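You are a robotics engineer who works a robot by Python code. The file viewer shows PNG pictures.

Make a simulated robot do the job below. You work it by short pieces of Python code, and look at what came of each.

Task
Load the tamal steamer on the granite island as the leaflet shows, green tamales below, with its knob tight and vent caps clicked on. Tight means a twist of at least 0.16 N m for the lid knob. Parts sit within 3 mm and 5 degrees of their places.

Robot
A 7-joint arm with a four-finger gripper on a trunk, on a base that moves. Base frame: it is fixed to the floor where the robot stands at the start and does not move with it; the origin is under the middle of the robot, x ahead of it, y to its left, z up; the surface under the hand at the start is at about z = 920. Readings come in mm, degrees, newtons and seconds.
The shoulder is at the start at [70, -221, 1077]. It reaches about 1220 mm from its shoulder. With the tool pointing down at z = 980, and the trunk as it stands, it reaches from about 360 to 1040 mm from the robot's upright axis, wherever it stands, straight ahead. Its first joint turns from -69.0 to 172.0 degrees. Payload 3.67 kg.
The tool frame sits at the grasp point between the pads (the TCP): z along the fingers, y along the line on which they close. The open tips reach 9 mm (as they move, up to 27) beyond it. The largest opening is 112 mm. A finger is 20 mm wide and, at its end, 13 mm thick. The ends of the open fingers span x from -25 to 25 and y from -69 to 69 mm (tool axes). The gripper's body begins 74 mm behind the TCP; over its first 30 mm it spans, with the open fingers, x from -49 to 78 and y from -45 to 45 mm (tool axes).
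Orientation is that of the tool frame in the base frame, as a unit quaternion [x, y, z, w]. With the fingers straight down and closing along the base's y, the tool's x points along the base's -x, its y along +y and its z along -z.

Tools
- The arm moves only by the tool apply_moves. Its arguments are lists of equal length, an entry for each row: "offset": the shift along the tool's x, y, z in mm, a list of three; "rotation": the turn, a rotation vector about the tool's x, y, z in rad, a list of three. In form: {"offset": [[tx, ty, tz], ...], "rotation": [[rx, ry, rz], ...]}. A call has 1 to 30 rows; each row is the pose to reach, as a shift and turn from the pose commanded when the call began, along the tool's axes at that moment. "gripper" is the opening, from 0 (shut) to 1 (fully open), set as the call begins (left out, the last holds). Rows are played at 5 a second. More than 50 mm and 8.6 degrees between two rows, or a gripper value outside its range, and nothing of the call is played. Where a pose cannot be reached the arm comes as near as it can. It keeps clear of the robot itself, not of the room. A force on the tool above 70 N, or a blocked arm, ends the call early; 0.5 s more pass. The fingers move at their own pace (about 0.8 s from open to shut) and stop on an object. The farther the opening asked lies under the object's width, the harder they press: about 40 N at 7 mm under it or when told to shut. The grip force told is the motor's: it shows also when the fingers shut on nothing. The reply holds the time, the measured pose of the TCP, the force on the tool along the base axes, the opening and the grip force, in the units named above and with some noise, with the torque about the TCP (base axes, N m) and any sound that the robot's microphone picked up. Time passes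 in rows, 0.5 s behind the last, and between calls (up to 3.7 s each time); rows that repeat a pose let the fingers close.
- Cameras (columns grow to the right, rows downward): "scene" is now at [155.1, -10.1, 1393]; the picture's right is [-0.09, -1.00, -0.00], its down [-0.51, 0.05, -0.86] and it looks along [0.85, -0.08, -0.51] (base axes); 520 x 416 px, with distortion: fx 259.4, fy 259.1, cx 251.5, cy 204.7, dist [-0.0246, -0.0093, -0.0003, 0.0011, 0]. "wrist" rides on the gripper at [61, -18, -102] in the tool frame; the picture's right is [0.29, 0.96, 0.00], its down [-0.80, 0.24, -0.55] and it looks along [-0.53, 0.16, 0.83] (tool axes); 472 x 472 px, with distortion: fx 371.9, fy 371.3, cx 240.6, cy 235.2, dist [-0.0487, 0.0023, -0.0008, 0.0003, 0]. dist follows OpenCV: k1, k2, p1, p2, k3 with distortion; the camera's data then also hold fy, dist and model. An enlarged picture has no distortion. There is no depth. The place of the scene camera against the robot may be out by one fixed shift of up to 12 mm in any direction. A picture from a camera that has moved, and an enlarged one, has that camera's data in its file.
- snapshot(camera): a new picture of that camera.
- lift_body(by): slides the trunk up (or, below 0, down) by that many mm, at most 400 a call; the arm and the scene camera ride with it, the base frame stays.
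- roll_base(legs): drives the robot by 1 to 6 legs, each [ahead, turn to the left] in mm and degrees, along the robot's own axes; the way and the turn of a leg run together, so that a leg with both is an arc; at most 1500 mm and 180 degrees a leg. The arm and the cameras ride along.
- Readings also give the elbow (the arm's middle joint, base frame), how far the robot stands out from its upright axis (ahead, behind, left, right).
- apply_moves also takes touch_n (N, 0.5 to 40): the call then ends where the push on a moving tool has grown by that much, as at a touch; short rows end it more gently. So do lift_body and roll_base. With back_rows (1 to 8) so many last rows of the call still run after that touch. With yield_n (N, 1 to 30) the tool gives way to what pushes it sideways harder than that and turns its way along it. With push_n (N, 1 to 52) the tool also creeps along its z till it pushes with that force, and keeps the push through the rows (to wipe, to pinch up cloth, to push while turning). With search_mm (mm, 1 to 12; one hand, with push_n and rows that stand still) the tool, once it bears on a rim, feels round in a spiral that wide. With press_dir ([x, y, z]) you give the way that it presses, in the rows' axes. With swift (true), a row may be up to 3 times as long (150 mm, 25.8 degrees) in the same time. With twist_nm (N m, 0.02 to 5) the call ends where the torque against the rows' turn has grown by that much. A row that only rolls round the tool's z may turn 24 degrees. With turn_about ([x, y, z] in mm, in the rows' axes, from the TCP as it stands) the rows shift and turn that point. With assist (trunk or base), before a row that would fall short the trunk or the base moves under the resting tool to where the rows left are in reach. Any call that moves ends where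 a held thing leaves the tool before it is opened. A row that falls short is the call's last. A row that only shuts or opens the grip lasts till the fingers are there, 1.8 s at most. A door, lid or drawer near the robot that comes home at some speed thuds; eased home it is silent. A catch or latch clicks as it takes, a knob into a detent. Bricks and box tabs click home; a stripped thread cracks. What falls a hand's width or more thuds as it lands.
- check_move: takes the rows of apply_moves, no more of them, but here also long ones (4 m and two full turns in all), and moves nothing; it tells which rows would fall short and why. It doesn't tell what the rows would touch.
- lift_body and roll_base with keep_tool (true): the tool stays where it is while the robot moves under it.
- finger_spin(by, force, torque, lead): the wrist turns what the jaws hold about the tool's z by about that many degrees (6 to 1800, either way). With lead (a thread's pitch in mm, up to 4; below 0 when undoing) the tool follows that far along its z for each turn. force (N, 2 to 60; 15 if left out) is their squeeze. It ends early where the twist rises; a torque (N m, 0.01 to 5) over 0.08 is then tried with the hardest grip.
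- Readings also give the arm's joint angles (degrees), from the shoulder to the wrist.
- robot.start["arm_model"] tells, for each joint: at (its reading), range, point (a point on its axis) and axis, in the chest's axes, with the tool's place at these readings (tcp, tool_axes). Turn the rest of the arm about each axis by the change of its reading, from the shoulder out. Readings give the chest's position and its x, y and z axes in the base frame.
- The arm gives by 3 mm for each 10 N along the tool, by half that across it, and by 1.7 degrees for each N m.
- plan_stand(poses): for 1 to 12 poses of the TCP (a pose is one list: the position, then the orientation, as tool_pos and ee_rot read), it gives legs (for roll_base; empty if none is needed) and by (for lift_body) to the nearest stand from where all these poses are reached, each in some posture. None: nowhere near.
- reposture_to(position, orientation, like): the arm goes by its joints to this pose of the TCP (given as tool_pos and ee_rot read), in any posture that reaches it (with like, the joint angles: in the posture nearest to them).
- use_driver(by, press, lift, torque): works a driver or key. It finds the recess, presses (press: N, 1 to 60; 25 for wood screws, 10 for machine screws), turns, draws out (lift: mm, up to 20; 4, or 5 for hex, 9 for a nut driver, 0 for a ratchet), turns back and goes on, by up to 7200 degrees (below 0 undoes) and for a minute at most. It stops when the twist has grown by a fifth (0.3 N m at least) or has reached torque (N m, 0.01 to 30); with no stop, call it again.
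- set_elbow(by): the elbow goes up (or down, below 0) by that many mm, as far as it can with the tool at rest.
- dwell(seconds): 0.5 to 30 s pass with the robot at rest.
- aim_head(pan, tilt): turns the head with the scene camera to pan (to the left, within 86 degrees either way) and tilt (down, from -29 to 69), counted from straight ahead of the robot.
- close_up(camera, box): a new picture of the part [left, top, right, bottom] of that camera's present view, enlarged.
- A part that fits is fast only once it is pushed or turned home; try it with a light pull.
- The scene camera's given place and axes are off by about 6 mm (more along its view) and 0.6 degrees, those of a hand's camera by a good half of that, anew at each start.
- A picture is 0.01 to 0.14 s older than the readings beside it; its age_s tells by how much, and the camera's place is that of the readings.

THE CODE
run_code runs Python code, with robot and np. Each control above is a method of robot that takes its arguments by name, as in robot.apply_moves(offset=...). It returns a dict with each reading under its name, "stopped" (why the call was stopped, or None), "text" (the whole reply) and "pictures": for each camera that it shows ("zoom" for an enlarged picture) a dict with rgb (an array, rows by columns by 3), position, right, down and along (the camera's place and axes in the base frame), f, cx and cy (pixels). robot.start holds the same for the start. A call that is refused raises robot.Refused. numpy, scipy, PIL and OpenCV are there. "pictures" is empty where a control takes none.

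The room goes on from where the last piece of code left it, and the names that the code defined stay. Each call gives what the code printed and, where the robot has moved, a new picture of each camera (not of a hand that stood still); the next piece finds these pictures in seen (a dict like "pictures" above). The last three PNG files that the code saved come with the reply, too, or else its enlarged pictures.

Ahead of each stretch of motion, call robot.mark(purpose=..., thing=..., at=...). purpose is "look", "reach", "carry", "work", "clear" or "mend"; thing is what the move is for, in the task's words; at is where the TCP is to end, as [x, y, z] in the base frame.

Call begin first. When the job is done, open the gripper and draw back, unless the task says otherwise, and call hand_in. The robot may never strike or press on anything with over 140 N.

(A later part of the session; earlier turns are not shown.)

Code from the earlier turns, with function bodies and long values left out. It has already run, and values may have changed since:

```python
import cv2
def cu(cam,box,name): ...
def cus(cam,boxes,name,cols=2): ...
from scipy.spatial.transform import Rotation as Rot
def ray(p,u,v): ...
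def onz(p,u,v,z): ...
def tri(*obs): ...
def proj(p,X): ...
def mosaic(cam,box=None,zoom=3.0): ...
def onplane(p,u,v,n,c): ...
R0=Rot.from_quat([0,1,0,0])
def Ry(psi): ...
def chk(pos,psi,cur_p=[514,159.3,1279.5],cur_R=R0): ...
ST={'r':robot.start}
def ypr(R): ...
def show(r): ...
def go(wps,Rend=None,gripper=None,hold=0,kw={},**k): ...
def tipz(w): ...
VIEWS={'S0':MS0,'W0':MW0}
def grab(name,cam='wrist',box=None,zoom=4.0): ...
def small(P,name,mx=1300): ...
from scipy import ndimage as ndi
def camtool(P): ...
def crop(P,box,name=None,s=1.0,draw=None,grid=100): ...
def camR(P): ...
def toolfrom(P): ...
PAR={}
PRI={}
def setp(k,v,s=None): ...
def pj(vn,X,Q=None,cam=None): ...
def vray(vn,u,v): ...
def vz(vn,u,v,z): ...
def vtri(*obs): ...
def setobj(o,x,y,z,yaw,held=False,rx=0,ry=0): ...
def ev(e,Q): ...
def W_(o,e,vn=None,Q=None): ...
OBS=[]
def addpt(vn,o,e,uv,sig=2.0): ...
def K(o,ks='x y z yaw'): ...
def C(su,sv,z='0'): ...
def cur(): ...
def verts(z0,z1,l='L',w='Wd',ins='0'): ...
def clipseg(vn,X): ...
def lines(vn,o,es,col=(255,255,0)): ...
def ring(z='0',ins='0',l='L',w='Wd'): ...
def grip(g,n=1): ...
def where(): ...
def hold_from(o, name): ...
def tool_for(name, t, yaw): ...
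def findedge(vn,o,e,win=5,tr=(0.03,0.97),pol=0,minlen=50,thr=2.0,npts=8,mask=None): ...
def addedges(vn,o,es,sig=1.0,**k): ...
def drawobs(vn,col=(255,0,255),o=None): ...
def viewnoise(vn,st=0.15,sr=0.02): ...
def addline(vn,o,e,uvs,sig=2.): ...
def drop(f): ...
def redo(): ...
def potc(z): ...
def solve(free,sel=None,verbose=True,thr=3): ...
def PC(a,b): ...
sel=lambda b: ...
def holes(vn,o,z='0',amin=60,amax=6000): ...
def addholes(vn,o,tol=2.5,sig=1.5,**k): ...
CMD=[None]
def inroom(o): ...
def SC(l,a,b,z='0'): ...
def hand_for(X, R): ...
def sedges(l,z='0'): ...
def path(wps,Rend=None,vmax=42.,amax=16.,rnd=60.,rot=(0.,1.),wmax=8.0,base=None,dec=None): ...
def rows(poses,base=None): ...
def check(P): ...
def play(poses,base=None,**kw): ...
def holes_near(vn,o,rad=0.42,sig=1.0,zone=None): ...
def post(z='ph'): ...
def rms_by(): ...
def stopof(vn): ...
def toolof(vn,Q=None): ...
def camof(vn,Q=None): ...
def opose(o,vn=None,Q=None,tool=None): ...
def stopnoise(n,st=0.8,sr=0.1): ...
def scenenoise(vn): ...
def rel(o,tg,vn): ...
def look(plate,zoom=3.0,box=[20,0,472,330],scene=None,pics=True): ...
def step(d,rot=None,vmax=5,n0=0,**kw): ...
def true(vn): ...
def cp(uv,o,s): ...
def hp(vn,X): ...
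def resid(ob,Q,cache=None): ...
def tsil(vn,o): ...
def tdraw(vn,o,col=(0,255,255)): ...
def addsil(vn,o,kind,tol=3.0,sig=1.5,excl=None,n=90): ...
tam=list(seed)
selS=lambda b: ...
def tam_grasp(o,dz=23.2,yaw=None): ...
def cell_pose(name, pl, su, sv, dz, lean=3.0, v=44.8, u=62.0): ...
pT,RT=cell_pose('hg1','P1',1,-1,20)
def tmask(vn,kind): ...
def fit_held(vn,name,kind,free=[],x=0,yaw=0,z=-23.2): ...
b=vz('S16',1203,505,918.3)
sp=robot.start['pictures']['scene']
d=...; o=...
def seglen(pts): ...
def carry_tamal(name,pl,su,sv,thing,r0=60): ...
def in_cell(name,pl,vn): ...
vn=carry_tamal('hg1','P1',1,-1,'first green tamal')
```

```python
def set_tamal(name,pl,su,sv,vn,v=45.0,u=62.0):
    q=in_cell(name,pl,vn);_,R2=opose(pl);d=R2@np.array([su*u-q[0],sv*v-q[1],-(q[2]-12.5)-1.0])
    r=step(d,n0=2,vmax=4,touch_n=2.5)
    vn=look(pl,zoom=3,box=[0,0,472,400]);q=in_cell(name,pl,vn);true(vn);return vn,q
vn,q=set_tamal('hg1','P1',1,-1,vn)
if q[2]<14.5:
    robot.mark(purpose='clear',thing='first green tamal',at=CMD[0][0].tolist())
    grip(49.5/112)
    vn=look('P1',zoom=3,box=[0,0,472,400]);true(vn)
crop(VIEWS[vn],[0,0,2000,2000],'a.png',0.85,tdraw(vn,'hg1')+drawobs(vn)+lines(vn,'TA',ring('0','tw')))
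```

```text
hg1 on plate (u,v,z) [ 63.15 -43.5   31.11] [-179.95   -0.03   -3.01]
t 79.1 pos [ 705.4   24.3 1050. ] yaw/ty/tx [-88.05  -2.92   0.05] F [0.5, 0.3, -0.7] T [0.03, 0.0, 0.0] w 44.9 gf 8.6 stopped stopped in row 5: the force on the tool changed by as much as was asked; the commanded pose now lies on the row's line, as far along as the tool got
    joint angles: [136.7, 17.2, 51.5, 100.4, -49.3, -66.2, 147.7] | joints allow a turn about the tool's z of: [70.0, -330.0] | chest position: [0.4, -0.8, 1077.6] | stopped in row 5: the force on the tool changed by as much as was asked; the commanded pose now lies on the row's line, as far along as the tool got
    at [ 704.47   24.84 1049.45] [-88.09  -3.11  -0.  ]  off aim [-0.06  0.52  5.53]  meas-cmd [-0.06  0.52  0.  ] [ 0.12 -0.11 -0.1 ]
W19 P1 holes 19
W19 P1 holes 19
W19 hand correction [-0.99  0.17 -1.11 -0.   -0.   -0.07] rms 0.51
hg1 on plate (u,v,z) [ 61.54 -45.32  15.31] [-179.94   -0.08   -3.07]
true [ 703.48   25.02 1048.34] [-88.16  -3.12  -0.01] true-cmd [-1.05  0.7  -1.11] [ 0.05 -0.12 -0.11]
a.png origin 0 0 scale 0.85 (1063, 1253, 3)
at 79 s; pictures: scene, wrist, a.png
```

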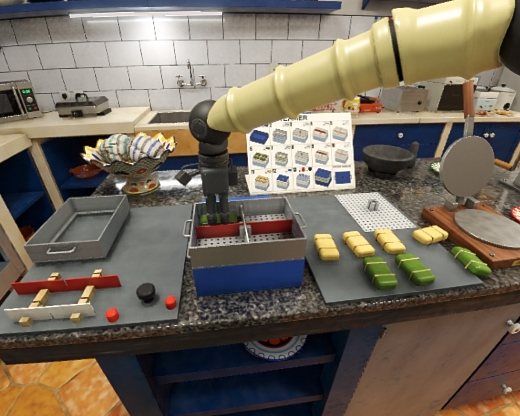

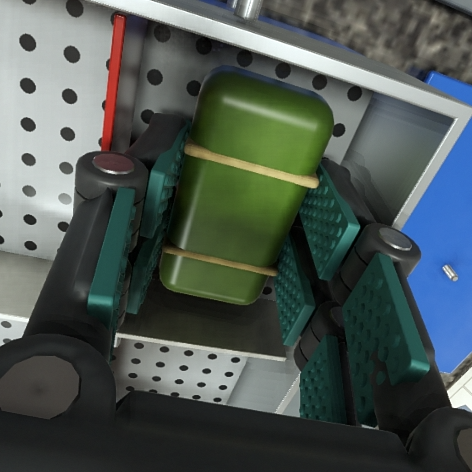

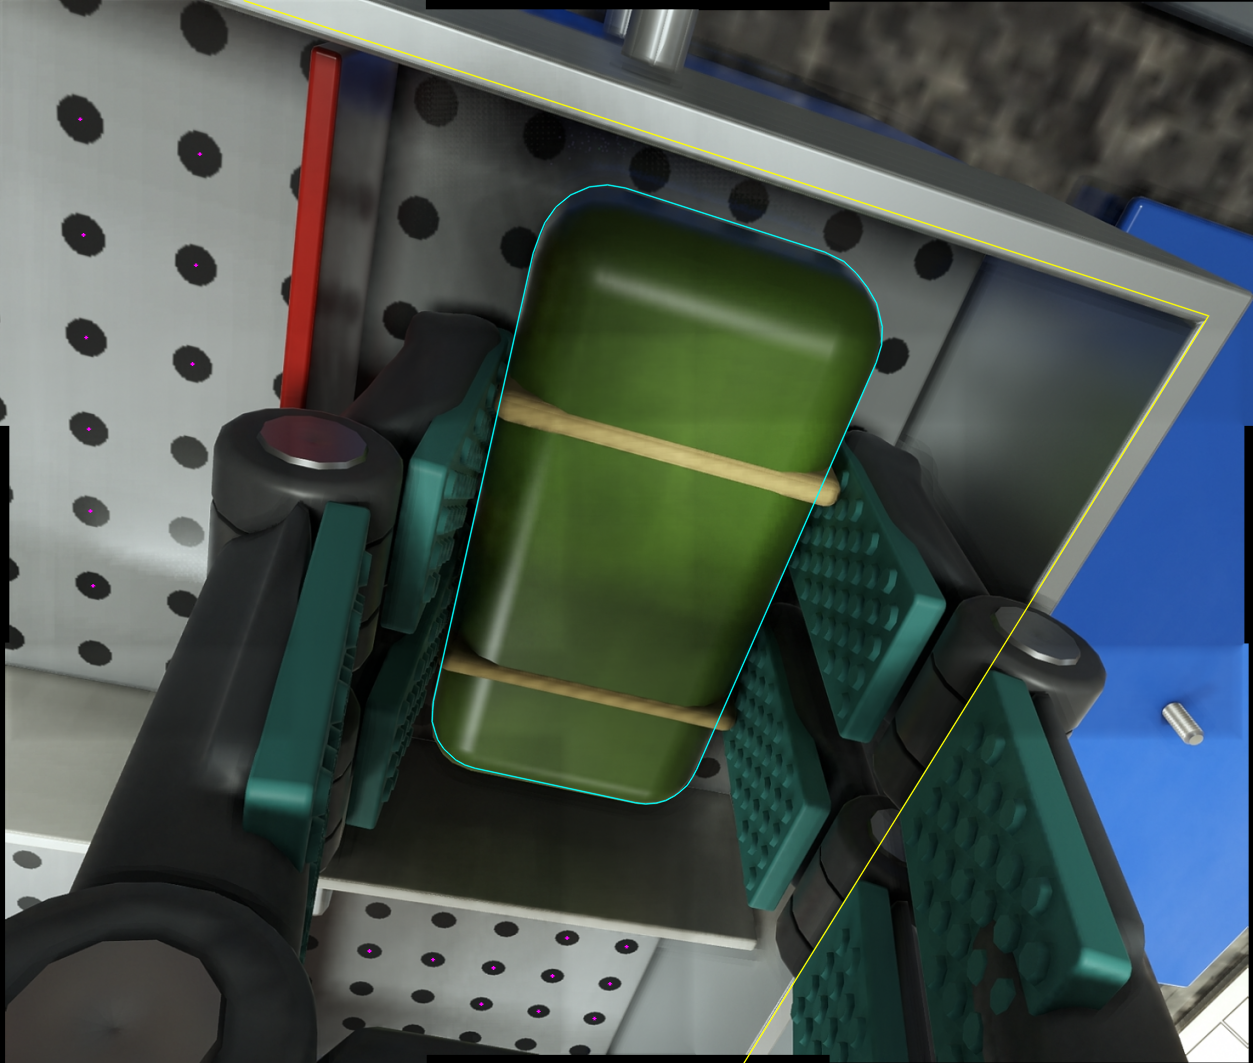

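```python
robot.mark(purpose='clear',thing='first green tamal',at=CMD[0][0].tolist())
grip(49.5/112)
vn=look('P1',zoom=3,box=[0,0,472,400]);true(vn)
def placed(name,o,pl,vn,kind):
    t,R=opose(name,vn);setobj(o,t[0],t[1],PAR[pl+'.z']+12.5,np.degrees(np.arctan2(R[1,0],R[0,0])))
    for tol in(4,2.5):addsil(vn,o,kind,tol,sig=3.5);solve(K(o,'x y yaw'),lambda b:b['o']==o,verbose=False)
    return in_cell(o,pl,vn)
placed('hg1','G1','P1',vn,'g')
crop(VIEWS[vn],[0,0,2000,2000],'a.png',0.85,tdraw(vn,'G1')+drawobs(vn)+lines(vn,'TA',ring('0','tw')))
```

```text
t 79.7 pos [ 705.4   24.  1050.2] yaw/ty/tx [-88.05  -3.08   0.05] F [-0.8, -1.1, 1.6] T [0.01, -0.09, 0.0] w 49.6 gf 0.0 stopped None
    mean force: [-0.44, -0.13, 0.16] | joint angles: [136.7, 17.3, 51.4, 100.4, -49.4, -66.1, 147.7] | joints allow a turn about the tool's z of: [70.0, -330.0] | chest position: [0.3, -0.8, 1077.7]
W20 P1 holes 19
W20 P1 holes 19
W20 hand correction [-1.78  0.19 -0.86  0.02  0.02  0.01] rms 0.54
true [ 702.68   24.69 1048.68] [-88.08  -3.14   0.05] true-cmd [-1.85  0.37 -0.77] [ 0.13 -0.14 -0.05]
G1 on plate (u,v,z) [ 58.96 -46.17  12.5 ] [179.42   0.    -0.  ]
a.png origin 0 0 scale 0.85 (1063, 1253, 3)
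at 80 s; pictures: scene, wrist, a.png
```

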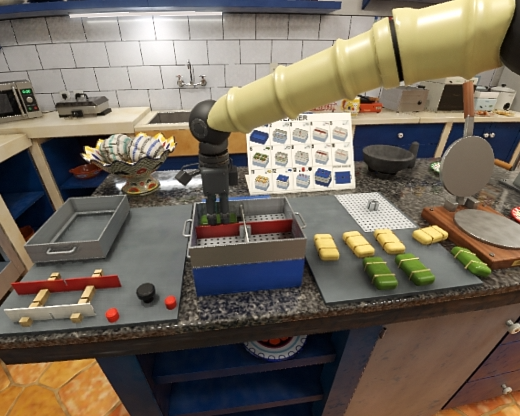

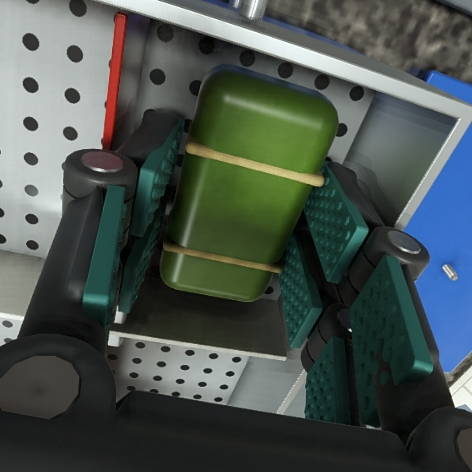

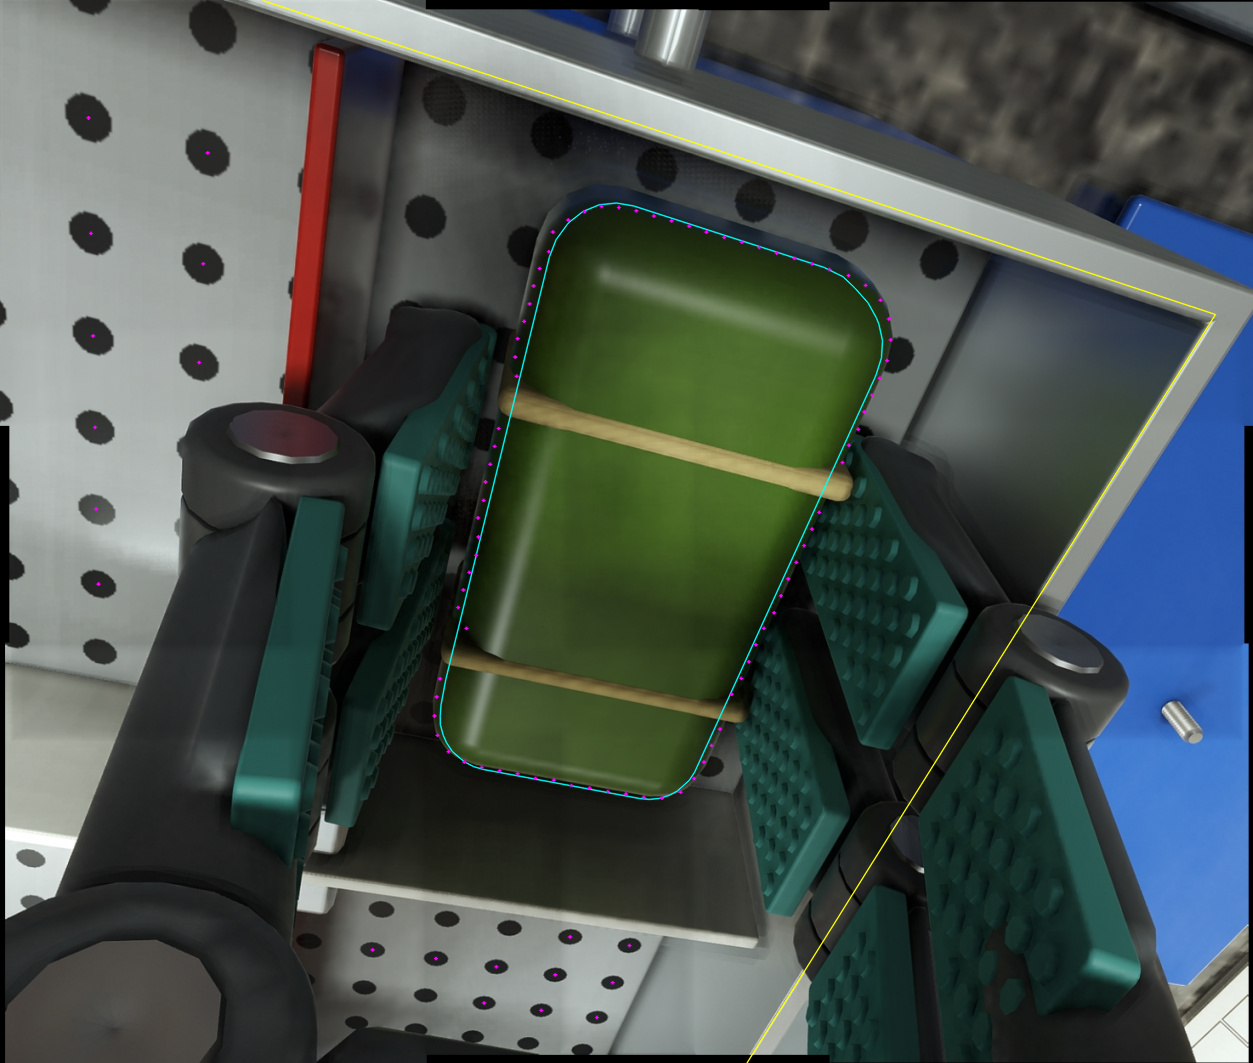

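```python
setp('su',19.5);setp('sz',0.5,0.4)
def addsil(vn,o,kind,tol=3.0,sig=1.5,n=90):
    drop(lambda b:b['vn']==vn and b['o']==o and b['kind']=='S')
    P=VIEWS[vn]
    if 'm'+kind not in P:P['m'+kind]=cv2.morphologyEx(tmask(vn,kind),cv2.MORPH_OPEN,np.ones((3,3),np.uint8))
    if 'fl' not in P:P['fl']=cv2.GaussianBlur(P['rgb'].astype(np.float32),(0,0),0.8)
    m=P['m'+kind];h=tsil(vn,o).astype(float);h=np.r_[h,h[:1]];S=np.r_[0,np.cumsum(np.linalg.norm(np.diff(h,axis=0),axis=1))]
    f=lambda s:np.c_[np.interp(s%S[-1],S,h[:,0]),np.interp(s%S[-1],S,h[:,1])]
    s=np.linspace(0,S[-1],n,endpoint=False);q=f(s);tg=f(s+3)-f(s-3);tg/=np.linalg.norm(tg,axis=1)[:,None];nr=np.c_[tg[:,1],-tg[:,0]]
    if ((q-q.mean(0))*nr).sum()<0:nr=-nr
    pm=P['f']/np.linalg.norm(opose(o,vn)[0]-camof(vn)[0]);w=tol*pm;k=np.arange(-w-4*pm,w+2*pm,0.5);out=[];H,Wi=m.shape;mf=m.astype(np.float32)
    for a,b,t in zip(q,nr,tg):
        pts=(a+k[:,None]*b).astype(np.float32)
        if pts.min()<16 or pts[:,0].max()>Wi-16 or pts[:,1].max()>H-16:continue
        v=cv2.remap(mf,pts[None,:,0],pts[None,:,1],cv2.INTER_LINEAR)[0]>0.5
        pr=sum(cv2.remap(P['fl'],(pts[None,:,0]+j*t[0]).astype(np.float32),(pts[None,:,1]+j*t[1]).astype(np.float32),cv2.INTER_LINEAR)[0] for j in(-2,-1,0,1,2))/5
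        g=np.r_[0,0,np.linalg.norm(pr[4:]-pr[:-4],axis=1),0,0];n1=int(6*pm);n2=int(1.6*pm)+2
        c=[i for i in range(n1,len(k)-n2-4) if abs(k[i])<=w and g[i]>=g[i-1] and g[i]>g[i+1] and g[i]>6 and v[i-n1:i].any() and not v[i+4:i+n2+4].any()]
        if not c:continue
        i=max(c,key=lambda i:g[i]*(1-0.5*(k[i]/w)**2));out.append(a+k[i]*b)
    if len(out)>5:OBS.append(dict(vn=vn,o=o,kind='S',e='sil',uv=np.array(out),sig=sig))
    return len(out)
def addstr(vn,o,kind,tol=4.0,sig=2.0):
    P=VIEWS[vn];im=P['rgb'].astype(np.float32);H,Wi=im.shape[:2]
    for sg in(1,-1):
        e=f'[[{sg}*su,-12,TH/2+sz],[{sg}*su,12,TH/2+sz]]';drop(lambda b:b['vn']==vn and b['o']==o and b['e']==e);out=[]
        for v in np.linspace(-12,12,7):
            k=np.arange(-tol-3,tol+3,0.1);X=np.c_[sg*PAR['su']+k,v+0*k,PAR['TH']/2+PAR['sz']+0*k];q=pj(vn,W_(o,X,vn)).astype(np.float32)
            if q.min()<12 or q[:,0].max()>Wi-12 or q[:,1].max()>H-12:continue
            pr=cv2.remap(im,q[None,:,0],q[None,:,1],cv2.INTER_LINEAR)[0]+1
            s=pr[:,0]/pr[:,1] if kind=='g' else pr[:,0]/pr[:,1]
            bg=np.median(s);s=s-bg;pk=s.max()
            if pk<(0.2 if kind=='g' else 0.08) or not(0.55<bg<0.95 if kind=='g' else 0.98<bg<1.3):continue
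            lab,_=ndi.label(s>0.5*pk);mm=lab==lab[s.argmax()]
            if mm[0] or mm[-1] or not 12<mm.sum()<60:continue
            out.append(q[mm].mean(0))
        if len(out)>=3:OBS.append(dict(vn=vn,o=o,kind='e',e=e,uv=np.array(out,float),sig=sig,tr='str'))
PAR['G1.y']+=2;PRI['hg1.z']=(-24,2);PRI['TL']=(90,3);PRI['TW']=(45.5,2);PRI['TH']=(25,2);PRI['TR']=(9,2)
setp('tz0',931,0.4)
TS=tam+['hg1','G1'];FT=sum([K(o) for o in tam],[])+['g4.rx','g4.ry','TL','TW','TH','TR','su','sz']+K('hg1','x y z yaw rx ry')+K('G1')
for it in range(3):
    for o in tam:addsil('S16',o,o[0],2,1.5);addstr('S16',o,o[0],3,1.5)
    addsil('W17','hg1','g',2,3);addstr('W17','hg1','g',3,3)
    addsil('W20','G1','g',2,3);addstr('W20','G1','g',3,3)
    for o in tam:
        if o!='g4':PRI[o+'.z']=(930.8+PAR['TH']/2,0.3)
    PRI['G1.z']=(PAR['P1.z']+PAR['TH']/2,1.5)
    solve(FT,lambda b:b['o'] in TS,verbose=it==2,thr=99)
in_cell('G1','P1','W20')
crop(VIEWS['W20'],[400,150,1200,1000],'a.png',1.2,tdraw('W20','G1')+drawobs('W20'))
crop(VIEWS['S16'],[80,200,1283,700],'b.png',1.2,sum([tdraw('S16',o) for o in tam],[])+drawobs('S16'))
```

```text
g1.x=573.35±0.29  g1.y=-255.68±0.19  g1.z=943.98±0.29  g1.yaw=7.00±0.26  g2.x=576.38±0.30  g2.y=-345.83±0.25  g2.z=944.02±0.29  g2.yaw=-2.03±0.28  g3.x=579.62±0.30  g3.y=-436.26±0.32  g3.z=943.87±0.29  g3.yaw=3.59±0.39  g4.x=590.94±1.81  g4.y=-598.94±2.55  g4.z=941.10±1.89  g4.yaw=-5.98±1.05  y1.x=680.02±0.37  y1.y=-252.18±0.19  y1.z=944.12±0.29  y1.yaw=-3.98±0.26  y2.x=683.15±0.38  y2.y=-342.23±0.27  y2.z=944.09±0.29  y2.yaw=7.00±0.35  y3.x=686.39±0.39  y3.y=-432.34±0.34  y3.z=944.08±0.29  y3.yaw=-2.07±0.40  y4.x=699.99±0.41  y4.y=-564.81±0.45  y4.z=944.04±0.30  y4.yaw=102.74±0.39  g4.rx=16.44±0.64  g4.ry=0.76±0.35  TL=90.62±0.27  TW=47.51±0.18  TH=26.56±0.23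  TR=9.78±0.25  su=20.08±0.06  sz=-0.29±0.13  hg1.x=0.45±0.17  hg1.y=1.44±0.09  hg1.z=-25.91±0.29  hg1.yaw=-0.38±0.18  hg1.rx=-0.96±0.60  hg1.ry=-0.44±0.25  G1.x=706.12±0.10  G1.y=24.83±0.15  G1.z=1022.66±0.26  G1.yaw=-88.08±0.14
n 30 rms 3.93
G1 on plate (u,v,z) [ 60.61 -45.69  12.89] [179.94   0.    -0.  ]
a.png origin 400 150 scale 1.2 (1020, 960, 3)
b.png origin 80 200 scale 1.2 (600, 1444, 3)
at 80 s; pictures: a.png, b.png
```

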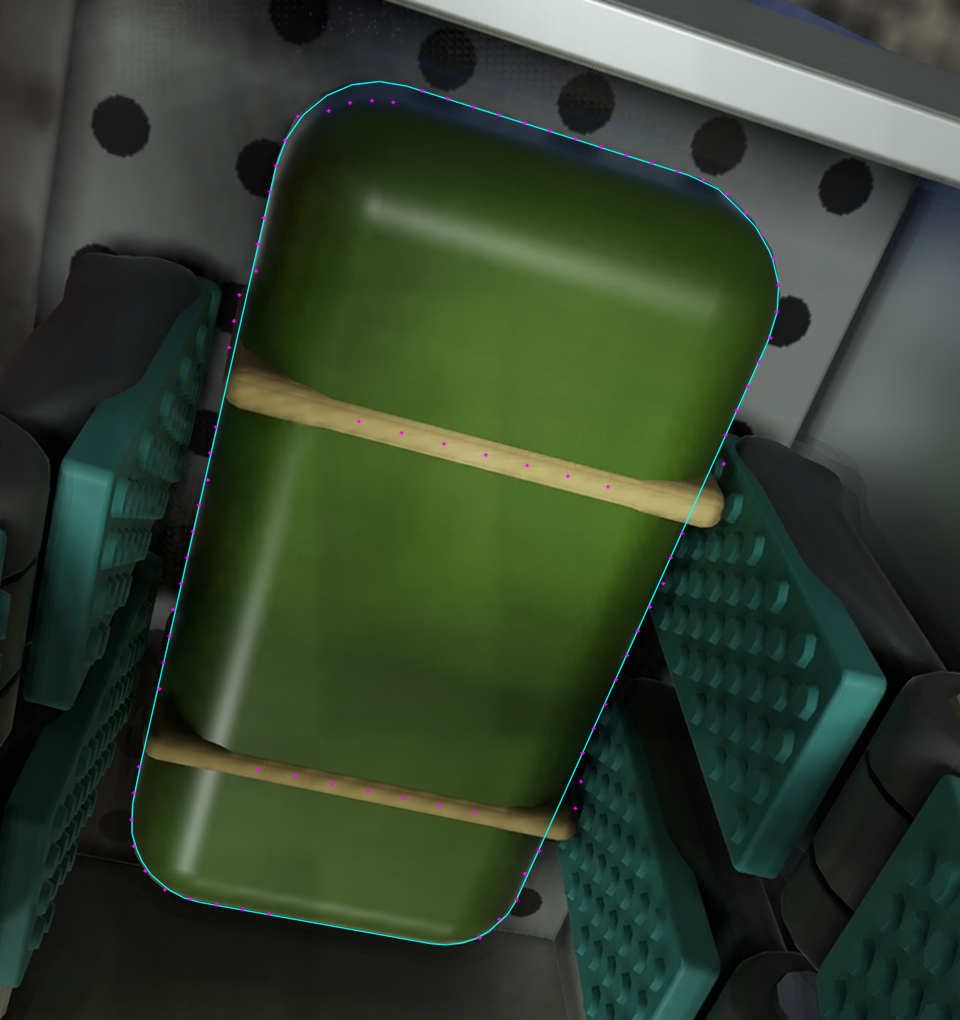

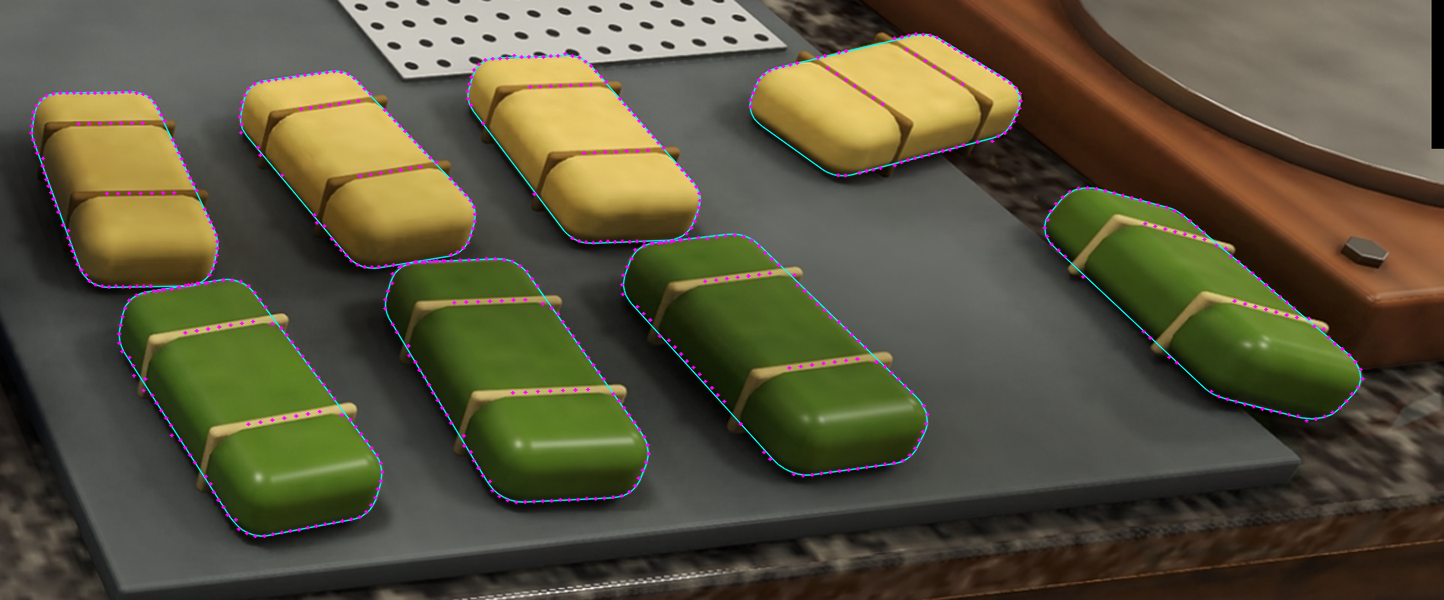

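```python
PAR.update(TL=90.3,TW=47,TH=26.2,TR=9.7)
TRUEERR=[]
def fit_held(vn,name,kind,x=0,yaw=0,z=-24.5,rx=0):
    setobj(name,x,PAR['hand.y'],z,yaw,True,rx)
    for k,s in dict(y=0.6,z=1.5,yaw=1.5,rx=2,ry=1).items():PRI[f'{name}.{k}']=(PAR[f'{name}.{k}'],s)
    for tol in(4,2.5,1.5):
        n=addsil(vn,name,kind,tol,3);addstr(vn,name,kind,tol+1,2);solve(K(name,'x y z yaw rx ry'),lambda b:b['o']==name,verbose=tol<2,thr=99)
def to_tamal(o,pl,thing,yaw=None,hov=33,dz=23.2):
    p0,Rc=CMD[0];g,Rg=tam_grasp(o,dz,yaw);zt=PAR[pl+'.z']+120;up=Rc.apply([0,0,-1]);a=p0+up*(zt-p0[2])/up[2]
    pts=[p0,a,np.array([g[0],g[1],zt-10]),g+[0,0,hov]];S=seglen(pts)
    P=path(pts[1:],Rg,vmax=44,amax=12,rnd=[35,60],rot=(58/S[-1],0.93),wmax=8.5,dec=10)
    if not check(P):return None
    robot.mark(purpose='reach',thing=thing,at=g.tolist());play(P);print('elbow',ST['r']['elbow'])
    vn=look(None,zoom=3,box=[0,0,472,400]);return vn,g,Rg
def locate_on(vn,o):
    ks=[f'{stopof(vn)}.d{i}' for i in range(6)]
    for k in ks[:3]:PRI[k]=(0,1.5)
    for tol in(4,2):
        addsil(vn,o,o[0].lower(),tol,3);addstr(vn,o,o[0].lower(),tol+1,2);solve(ks,lambda b:b['vn']==vn,verbose=False)
    return true(vn)
def take_tamal(o,vn,g,Rg,name,opening=66,close=42.5,**k):
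    pt,_=locate_on(vn,o);d=g-pt;d=0.7*d+0.3*(g-CMD[0][0]);print('step',d)
    p0=CMD[0][0];play(path([p0+d*[1,1,0.5],p0+d],Rg,vmax=11,amax=5,rnd=5),gripper=opening/112)
    r=grip(close/112);vn=look(None,zoom=3,box=[60,0,400,340]);fit_held(vn,name,o[0],**k);return vn,r
vn,g,Rg=to_tamal('g2','P1','second green tamal')
vn2,r=take_tamal('g2',vn,g,Rg,'hg2')
crop(VIEWS[vn],[0,0,2000,2000],'a.png',0.6,tdraw(vn,'g2')+drawobs(vn));crop(VIEWS[vn2],[0,0,2000,2000],'b.png',0.8,tdraw(vn2,'hg2')+drawobs(vn2))
```

```text
19 rows: every row is in reach
t 84.6 pos [ 576.4 -346.2 1001.8] yaw/ty/tx [-2.06 -0.    0.23] F [0.2, -0.2, 0.9] T [0.01, -0.02, 0.0] w 49.9 gf 0.1 stopped None
    joint angles: [138.9, 67.0, 51.2, 123.2, -71.3, -86.9, 51.6] | joints allow a turn about the tool's z of: [120.0, -220.0] | chest position: [-0.6, 0.8, 1080.0]
    at [ 576.04 -346.01 1000.39] [-2.06  0.04  0.11]  off aim [0.17 0.68 0.17]  meas-cmd [0.17 0.68 0.17] [-0.03  0.04  0.11]
elbow [237.0, -690.7, 1239.5]
true [ 575.14 -346.55  999.85] [-2.09 -0.02  0.08] true-cmd [-0.73  0.14 -0.37] [-0.07 -0.02  0.08]
step [  0.51  -0.1  -32.74]
t 86.1 pos [ 577.6 -347.9  970.4] yaw/ty/tx [-2.06  0.11  0.23] F [-0.5, -0.3, 0.1] T [0.03, 0.02, 0.02] w 65.9 gf 0.1 stopped None
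    joint angles: [136.3, 67.5, 50.4, 124.1, -74.1, -84.5, 52.1] | joints allow a turn about the tool's z of: [120.0, -220.0] | chest position: [-0.6, 0.7, 1080.4]
    at [ 576.63 -346.36  967.16] [-2.11 -0.    0.22]  off aim [ 0.25  0.43 -0.31]  meas-cmd [ 0.25  0.43 -0.31] [-0.08 -0.    0.22]
t 87.0 pos [ 577.6 -346.8  969.9] yaw/ty/tx [-2.06  0.   -0.  ] F [-0.6, -2.4, 3.1] T [0.05, 0.04, 0.07] w 44.8 gf 12.2 stopped None
    mean force: [0.17, -0.52, 1.9] | joint angles: [136.4, 67.4, 50.3, 124.1, -74.1, -84.6, 52.1] | joints allow a turn about the tool's z of: [120.0, -220.0] | chest position: [-0.8, 0.9, 1080.5]
hg2.x=1.10±0.11  hg2.y=1.31±0.07  hg2.z=-26.31±0.20  hg2.yaw=-0.64±0.16  hg2.rx=-1.31±0.61  hg2.ry=-0.54±0.21
n 3 rms 6.47
a.png origin 0 0 scale 0.6 (751, 884, 3)
b.png origin 0 0 scale 0.8 (839, 846, 3)
at 87 s; pictures: scene, wrist, a.png, b.png
```

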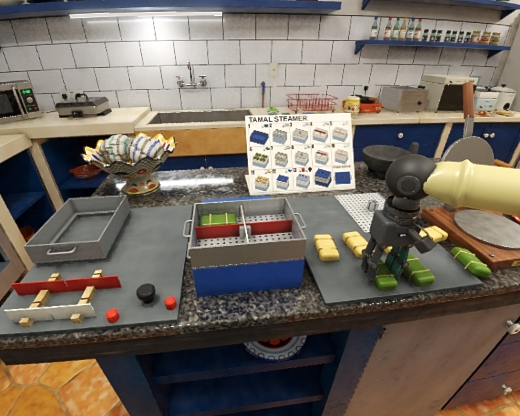

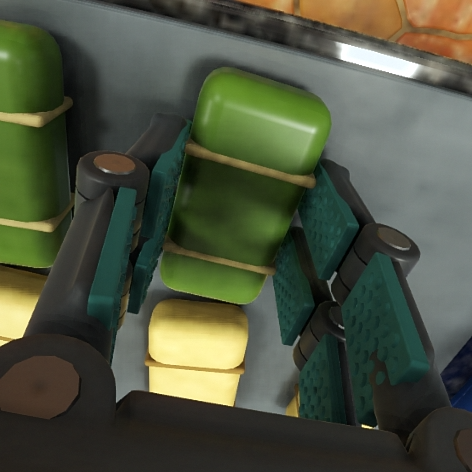

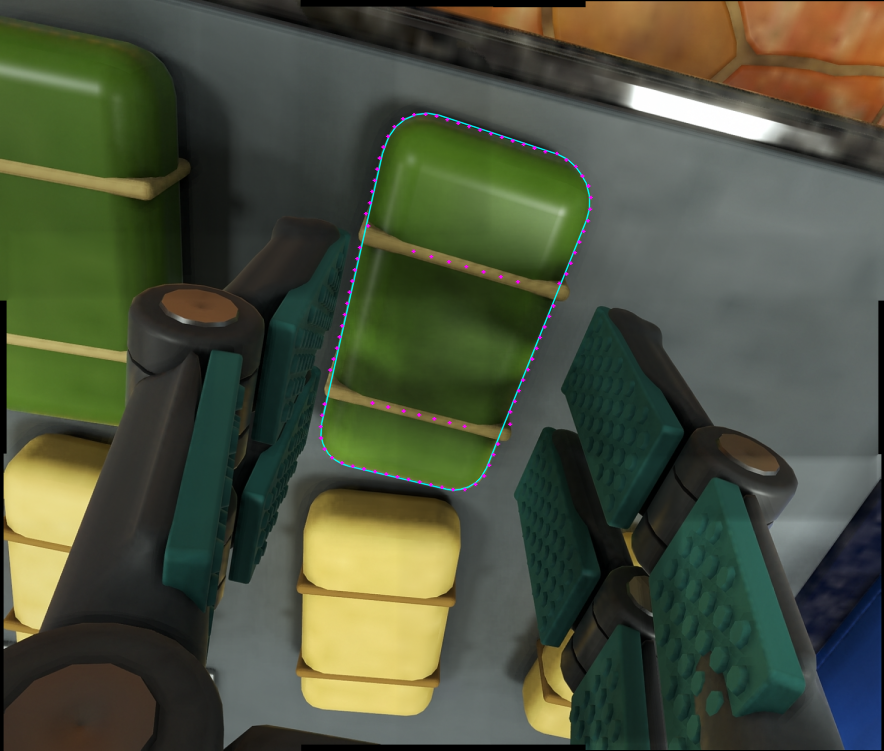

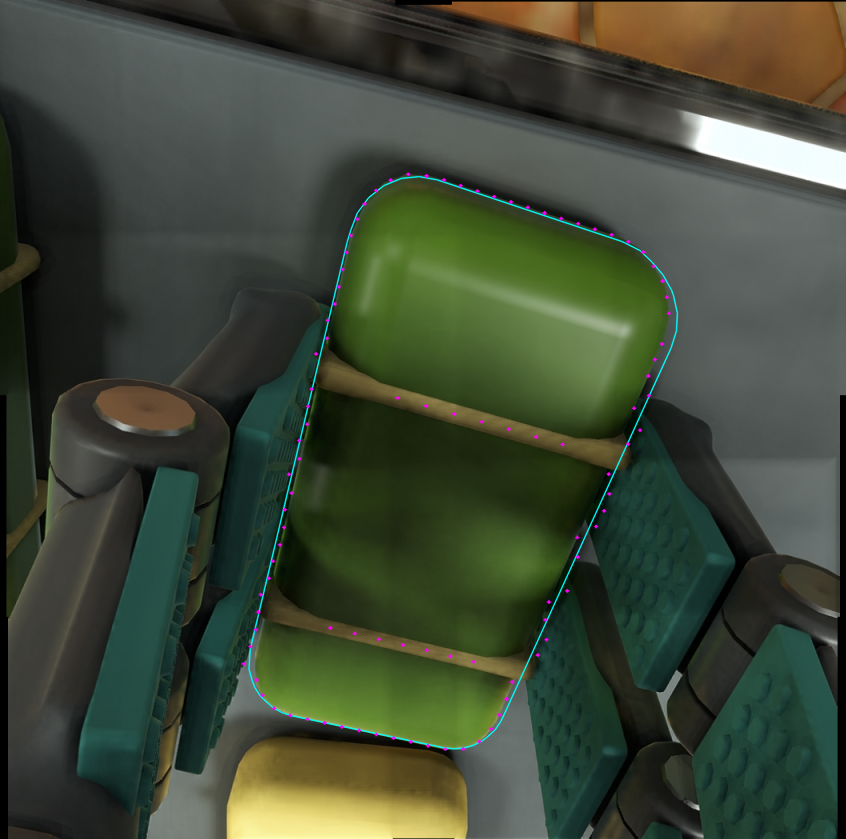

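```python
PAR.update(TW=45.6,TL=90.8,TH=26,TR=9.3);PRI['TW']=(45.5,0.4);PRI['TL']=(90.5,1);PRI['TH']=(26,0.5);PRI['TR']=(9.3,1);PRI['su']=(20,0.15)
for it in range(2):
    for v_,o in(('W17','hg1'),('W20','G1'),('W22','hg2'),('W21','g2')):addsil(v_,o,'g',1.3,3);addstr(v_,o,'g',3,2)
    solve(['TL','TW','TH','TR','su','sz']+K('hg1','x y z yaw rx ry')+K('hg2','x y z yaw rx ry')+K('G1')+[f'T21.d{i}' for i in range(6)],lambda b:b['vn'] in('W17','W20','W21','W22') and b['o'] in('hg1','G1','hg2','g2'),verbose=it==1,thr=99)
in_cell('G1','P1','W20')
def set_tamal(name,pl,su,sv,vn,v=45.1,u=62.0):
    q=in_cell(name,pl,vn);_,R2=opose(pl);d=R2@np.array([su*u-q[0],sv*v-q[1],-(q[2]-PAR['TH']/2)-0.8])
    r=step(d,n0=2,vmax=4,touch_n=2.5)
    vn=look(pl,zoom=3,box=[0,0,472,400]);q=in_cell(name,pl,vn);true(vn);return vn,q
def placed(name,o,pl,vn,kind):
    t,R=opose(name,vn);setobj(o,t[0],t[1],PAR[pl+'.z']+PAR['TH']/2,np.degrees(np.arctan2(R[1,0],R[0,0])))
    for tol in(3,1.5):addsil(vn,o,kind,tol,3);addstr(vn,o,kind,tol+1,2);solve(K(o,'x y yaw'),lambda b:b['o']==o,verbose=False)
    return in_cell(o,pl,vn)
def place_tamal(name,o,pl,su,sv,thing,**k):
    vn=carry_tamal(name,pl,su,sv,thing,**k)
    if ST['r']['stopped'] or ST['r']['width']<43.5:print('STOP');return vn
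    fit_held(vn,name,name[1],x=PAR[name+'.x'],z=PAR[name+'.z'])
    vn,q=set_tamal(name,pl,su,sv,vn)
    if q[2]<PAR['TH']/2+3 and abs(abs(q[0])-62)<1.8 and abs(abs(q[1])-45.2)<1.5:
        robot.mark(purpose='clear',thing=thing,at=CMD[0][0].tolist());grip(49.5/112)
        vn=look(pl,zoom=3,box=[0,0,472,400]);placed(name,o,pl,vn,name[1])
        crop(VIEWS[vn],[0,0,2000,2000],'a.png',0.75,tdraw(vn,o)+drawobs(vn))
    else:print('NOT RELEASED');crop(VIEWS[vn],[0,0,2000,2000],'a.png',0.75,tdraw(vn,name)+drawobs(vn))
    return vn
vn=place_tamal('hg2','G2','P1',-1,-1,'second green tamal')
```

```text
TL=89.50±0.40  TW=46.44±0.20  TH=26.23±0.43  TR=9.50±0.22  su=19.82±0.08  sz=0.01±0.17  hg1.x=-0.17±0.27  hg1.y=1.04±0.10  hg1.z=-24.77±0.52  hg1.yaw=-0.45±0.16  hg1.rx=-0.86±0.54  hg1.ry=-0.70±0.23  hg2.x=0.85±0.27  hg2.y=1.01±0.10  hg2.z=-26.12±0.52  hg2.yaw=-0.52±0.17  hg2.rx=-1.61±0.64  hg2.ry=-1.24±0.26  G1.x=705.61±0.12  G1.y=25.90±0.26  G1.z=1024.42±0.50  G1.yaw=-88.16±0.14
n 12 rms 4.83
G1 on plate (u,v,z) [ 61.7  -45.22  14.65] [179.86   0.    -0.  ]
22 rows: every row is in reach
t 91.8 pos [ 708.7  -96.4 1067.9] yaw/ty/tx [-87.41  -2.92   0.07] F [0.4, -0.5, -1.3] T [-0.02, -0.01, 0.0] w 44.8 gf 12.7 stopped None
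    joint angles: [138.2, 29.6, 50.2, 104.0, -53.9, -71.0, 141.8] | joints allow a turn about the tool's z of: [80.0, -320.0] | chest position: [0.3, -0.6, 1078.1]
    at [ 708.24  -96.28 1066.99] [-87.45  -2.78   0.14]  off aim [1.17 0.7  0.07]  meas-cmd [1.17 0.7  0.07] [0.04 0.22 0.03]
W23 P1 holes 15
W23 P1 holes 15
W23 hand correction [-1.3   0.32 -0.24 -0.01  0.01 -0.01] rms 0.46
true [ 706.94  -95.96 1066.75] [-87.46  -2.77   0.13] true-cmd [-0.12  1.02 -0.17] [0.03 0.23 0.02]
hg2.x=0.91±0.08  hg2.y=1.00±0.05  hg2.z=-26.18±0.14  hg2.yaw=-0.57±0.12  hg2.rx=-1.65±0.47  hg2.ry=-1.27±0.16
n 6 rms 5.22
hg2 on plate (u,v,z) [-61.02 -44.6   30.88] [179.97   1.26  -1.13]
t 93.6 pos [ 709.1  -97.1 1051.1] yaw/ty/tx [-87.41  -2.92   0.07] F [-0.4, -0.2, -1.3] T [-0.02, -0.03, 0.01] w 44.8 gf 12.2 stopped stopped in row 5: the force on the tool changed by as much as was asked; the commanded pose now lies on the row's line, as far along as the tool got
    joint angles: [137.3, 29.7, 49.8, 104.8, -55.0, -69.7, 142.4] | joints allow a turn about the tool's z of: [80.0, -320.0] | chest position: [0.9, -1.0, 1077.7] | stopped in row 5: the force on the tool changed by as much as was asked; the commanded pose now lies on the row's line, as far along as the tool got
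    at [ 708.97  -97.14 1050.88] [-87.49  -2.82   0.17]  off aim [1.38 0.8  2.52]  meas-cmd [1.38 0.8  0.  ] [-0.    0.17  0.06]
W24 P1 holes 9
W24 P1 holes 9
W24 hand correction [-1.72  0.22 -0.94  0.03 -0.03 -0.01] rms 0.59
hg2 on plate (u,v,z) [-61.96 -44.92  14.07] [179.93   1.18  -1.22]
true [ 707.25  -96.93 1049.94] [-87.5   -2.86   0.2 ] true-cmd [-0.34  1.02 -0.94] [-0.01  0.14  0.1 ]
t 94.3 pos [ 708.5  -97.2 1052.3] yaw/ty/tx [-87.41  -2.92   0.07] F [0.0, 0.6, -0.3] T [0.0, -0.02, 0.02] w 49.2 gf 0.0 stopped None
    mean force: [-0.39, 0.14, -0.74] | joint angles: [137.3, 29.7, 49.8, 104.8, -54.9, -69.7, 142.5] | joints allow a turn about the tool's z of: [80.0, -320.0] | chest position: [0.9, -1.0, 1077.7]
W25 P1 holes 9
W25 P1 holes 9
W25 hand correction [-2.25  0.14 -0.97 -0.04 -0.01 -0.15] rms 0.59
G2 on plate (u,v,z) [-61.25 -44.01  13.12] [179.7   0.   -0. ]
a.png origin 0 0 scale 0.75 (938, 1106, 3)
at 94 s; pictures: scene, wrist, a.png
```

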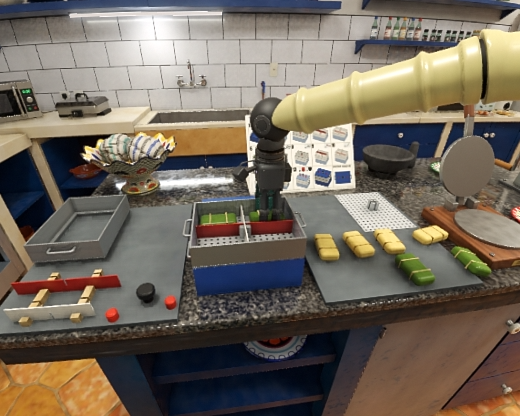

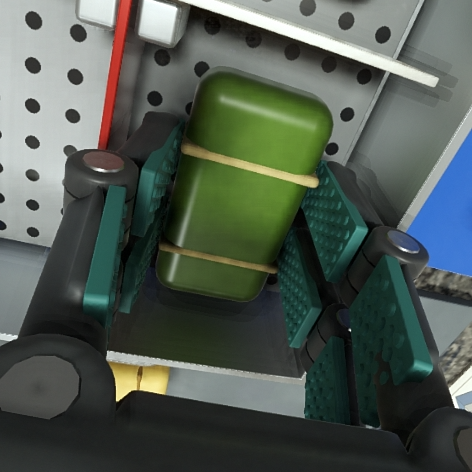

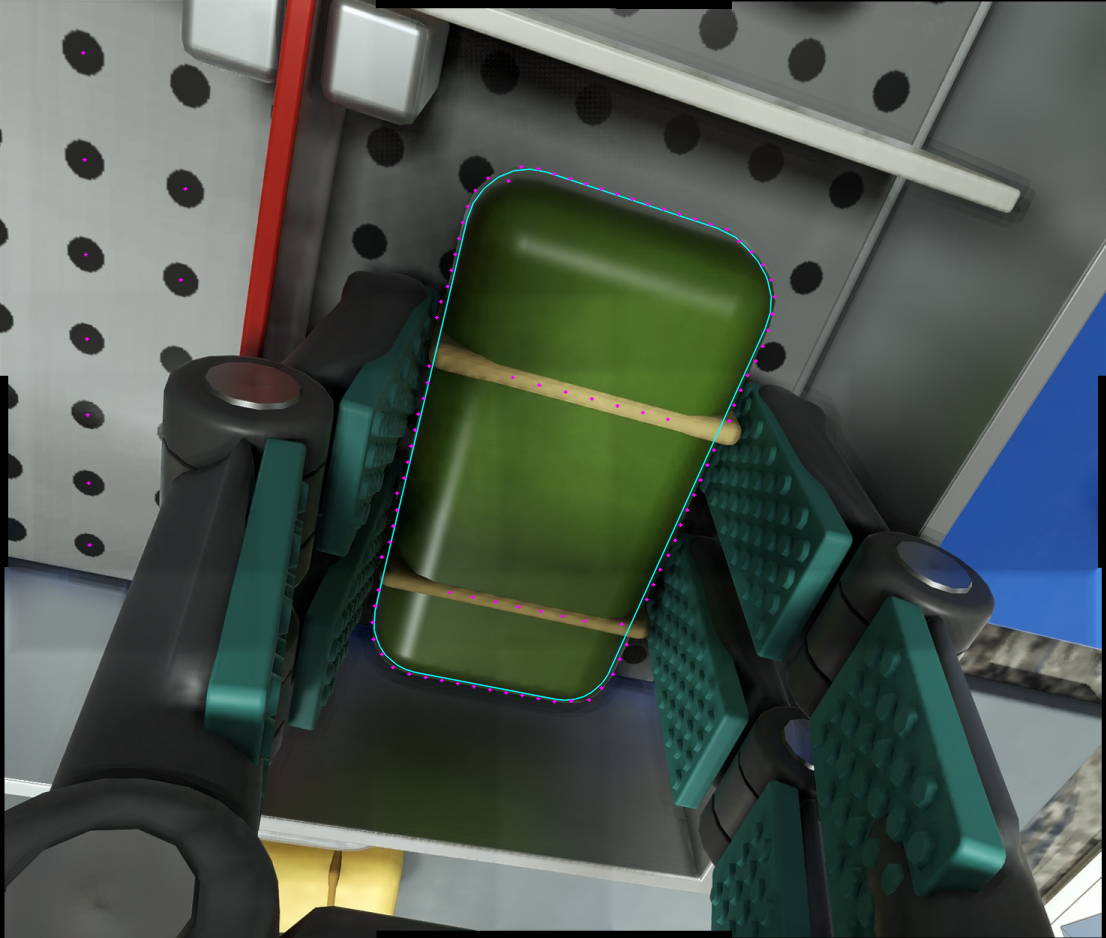

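```python
PAR.update(TL=90.6,TW=46.8,TH=26.2,TR=9.6,su=20.05,sz=0)
vn,g,Rg=to_tamal('g3','P1','third green tamal')
VG3=vn;small(grab('W%sf'%vn[1:],'wrist',[0,0,240,400],4),'c.png',900)
vn2,r=take_tamal('g3',vn,g,Rg,'hg3',z=-25.5)
crop(VIEWS[vn2],[0,0,2000,2000],'b.png',0.6,tdraw(vn2,'hg3')+drawobs(vn2))
if 43.5<r['width']<47:vn=place_tamal('hg3','G3','P1',1,1,'third green tamal')
```

```text
20 rows: every row is in reach
t 98.7 pos [ 581.  -438.  1001.1] yaw/ty/tx [3.44 0.23 0.11] F [0.4, 0.3, 0.1] T [0.0, -0.01, 0.03] w 49.2 gf 0.0 stopped None
    joint angles: [142.0, 74.6, 48.5, 118.7, -74.7, -92.6, 36.3] | joints allow a turn about the tool's z of: [130.0, -210.0] | chest position: [1.0, -1.4, 1077.7]
    at [ 580.18 -437.24  999.46] [ 3.5   0.33 -0.01]  off aim [ 0.99 -0.07 -0.61]  meas-cmd [ 0.99 -0.07 -0.61] [-0.09  0.33 -0.01]
elbow [190.0, -715.9, 1192.4]
c.png scale 0.539568345323741
true [ 579.76 -438.05  999.34] [ 3.4   0.28 -0.03] true-cmd [ 0.57 -0.88 -0.73] [-0.19  0.28 -0.03]
step [ -0.4    0.62 -32.49]
t 100.4 pos [ 579.9 -437.3  967.6] yaw/ty/tx [3.44 0.23 0.11] F [0.2, -0.4, 0.2] T [0.0, 0.0, -0.03] w 66.5 gf 0.1 stopped None
    joint angles: [138.8, 75.6, 48.6, 119.8, -77.3, -90.3, 36.6] | joints allow a turn about the tool's z of: [130.0, -210.0] | chest position: [-0.4, -0.1, 1078.5]
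    at [ 579.94 -437.45  965.67] [3.41 0.25 0.08]  off aim [ 1.15 -0.91 -1.91]  meas-cmd [ 1.15 -0.91 -1.91] [-0.18  0.25  0.08]
t 100.9 pos [ 578.9 -436.   968.2] yaw/ty/tx [3.44 0.24 0.22] F [0.2, 0.0, 2.6] T [0.05, -0.05, 0.02] w 44.9 gf 9.0 stopped None
    mean force: [0.01, 0.39, 0.96] | joint angles: [138.9, 75.7, 48.6, 119.9, -77.1, -90.4, 36.7] | joints allow a turn about the tool's z of: [130.0, -210.0] | chest position: [-0.5, -0.1, 1078.5]
hg3.x=2.20±0.11  hg3.y=0.99±0.07  hg3.z=-25.24±0.19  hg3.yaw=-0.60±0.17  hg3.rx=-0.48±0.61  hg3.ry=-0.82±0.20
n 3 rms 6.82
b.png origin 0 0 scale 0.6 (629, 634, 3)
21 rows: every row is in reach
t 105.5 pos [ 618.    25.7 1066.6] yaw/ty/tx [-87.56   3.07  -0.23] F [-0.5, 0.5, 0.1] T [0.02, 0.0, 0.03] w 44.4 gf 10.9 stopped None
    joint angles: [141.0, 19.4, 53.2, 108.3, -43.0, -68.5, 149.7] | joints allow a turn about the tool's z of: [70.0, -340.0] | chest position: [-0.5, -0.6, 1077.6]
    at [ 617.22   23.63 1066.43] [-87.52   3.01  -0.17]  off aim [ 1.35 -1.65  0.3 ]  meas-cmd [ 1.35 -1.65  0.3 ] [-0.1   0.01 -0.07]
W28 P1 holes 18
W28 P1 holes 18
W28 hand correction [-1.47  1.58 -0.66  0.05  0.01 -0.27] rms 0.31
true [ 615.75   25.21 1065.77] [-87.79   3.01  -0.1 ] true-cmd [-0.12 -0.08 -0.37] [-0.37  0.01  0.  ]
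hg3.x=2.51±0.08  hg3.y=1.18±0.06  hg3.z=-25.75±0.14  hg3.yaw=-0.41±0.12  hg3.rx=-1.07±0.45  hg3.ry=-1.03±0.15
n 6 rms 5.9
hg3 on plate (u,v,z) [61.62 44.78 30.22] [179.81   1.03   4.08]
t 107.2 pos [ 615.6   26.5 1049.2] yaw/ty/tx [-87.56   2.91  -0.22] F [-0.2, -0.4, -0.6] T [0.03, 0.0, 0.01] w 44.4 gf 11.3 stopped stopped in row 5: the force on the tool changed by as much as was asked; the commanded pose now lies on the row's line, as far along as the tool got
    joint angles: [140.6, 18.7, 52.2, 109.1, -43.4, -66.6, 150.0] | joints allow a turn about the tool's z of: [70.0, -340.0] | chest position: [-0.8, -0.5, 1077.7] | stopped in row 5: the force on the tool changed by as much as was asked; the commanded pose now lies on the row's line, as far along as the tool got
    at [ 616.74   27.01 1049.26] [-87.38   3.02  -0.21]  off aim [1.2  1.35 1.05]  meas-cmd [1.2  1.35 0.  ] [ 0.04  0.02 -0.1 ]
W29 P1 holes 7
W29 P1 holes 7
W29 hand correction [-1.71 -0.26 -0.51  0.11  0.01 -0.3 ] rms 0.57
hg3 on plate (u,v,z) [63.19 45.45 13.2 ] [179.92   1.02   4.09]
true [ 615.03   26.75 1048.75] [-87.69   3.02  -0.08] true-cmd [-0.52  1.09 -0.51] [-0.27  0.03  0.02]
t 107.8 pos [ 615.8   26.3 1049.1] yaw/ty/tx [-87.48   2.91  -0.23] F [0.1, -0.5, 0.0] T [-0.01, 0.0, 0.02] w 49.1 gf 0.0 stopped None
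    mean force: [0.13, 0.33, -0.27] | joint angles: [140.6, 18.7, 52.2, 109.1, -43.4, -66.5, 149.9] | joints allow a turn about the tool's z of: [70.0, -340.0] | chest position: [-0.9, -0.5, 1077.7]
W30 P1 holes 6
W30 P1 holes 6
W30 hand correction [-1.27 -0.04 -0.59  0.02 -0.01 -0.07] rms 0.46
G3 on plate (u,v,z) [64.02 46.17 13.1 ] [-179.43    0.     -0.  ]
a.png origin 0 0 scale 0.75 (938, 1106, 3)
at 108 s; pictures: scene, wrist, c.png, b.png, a.png
```

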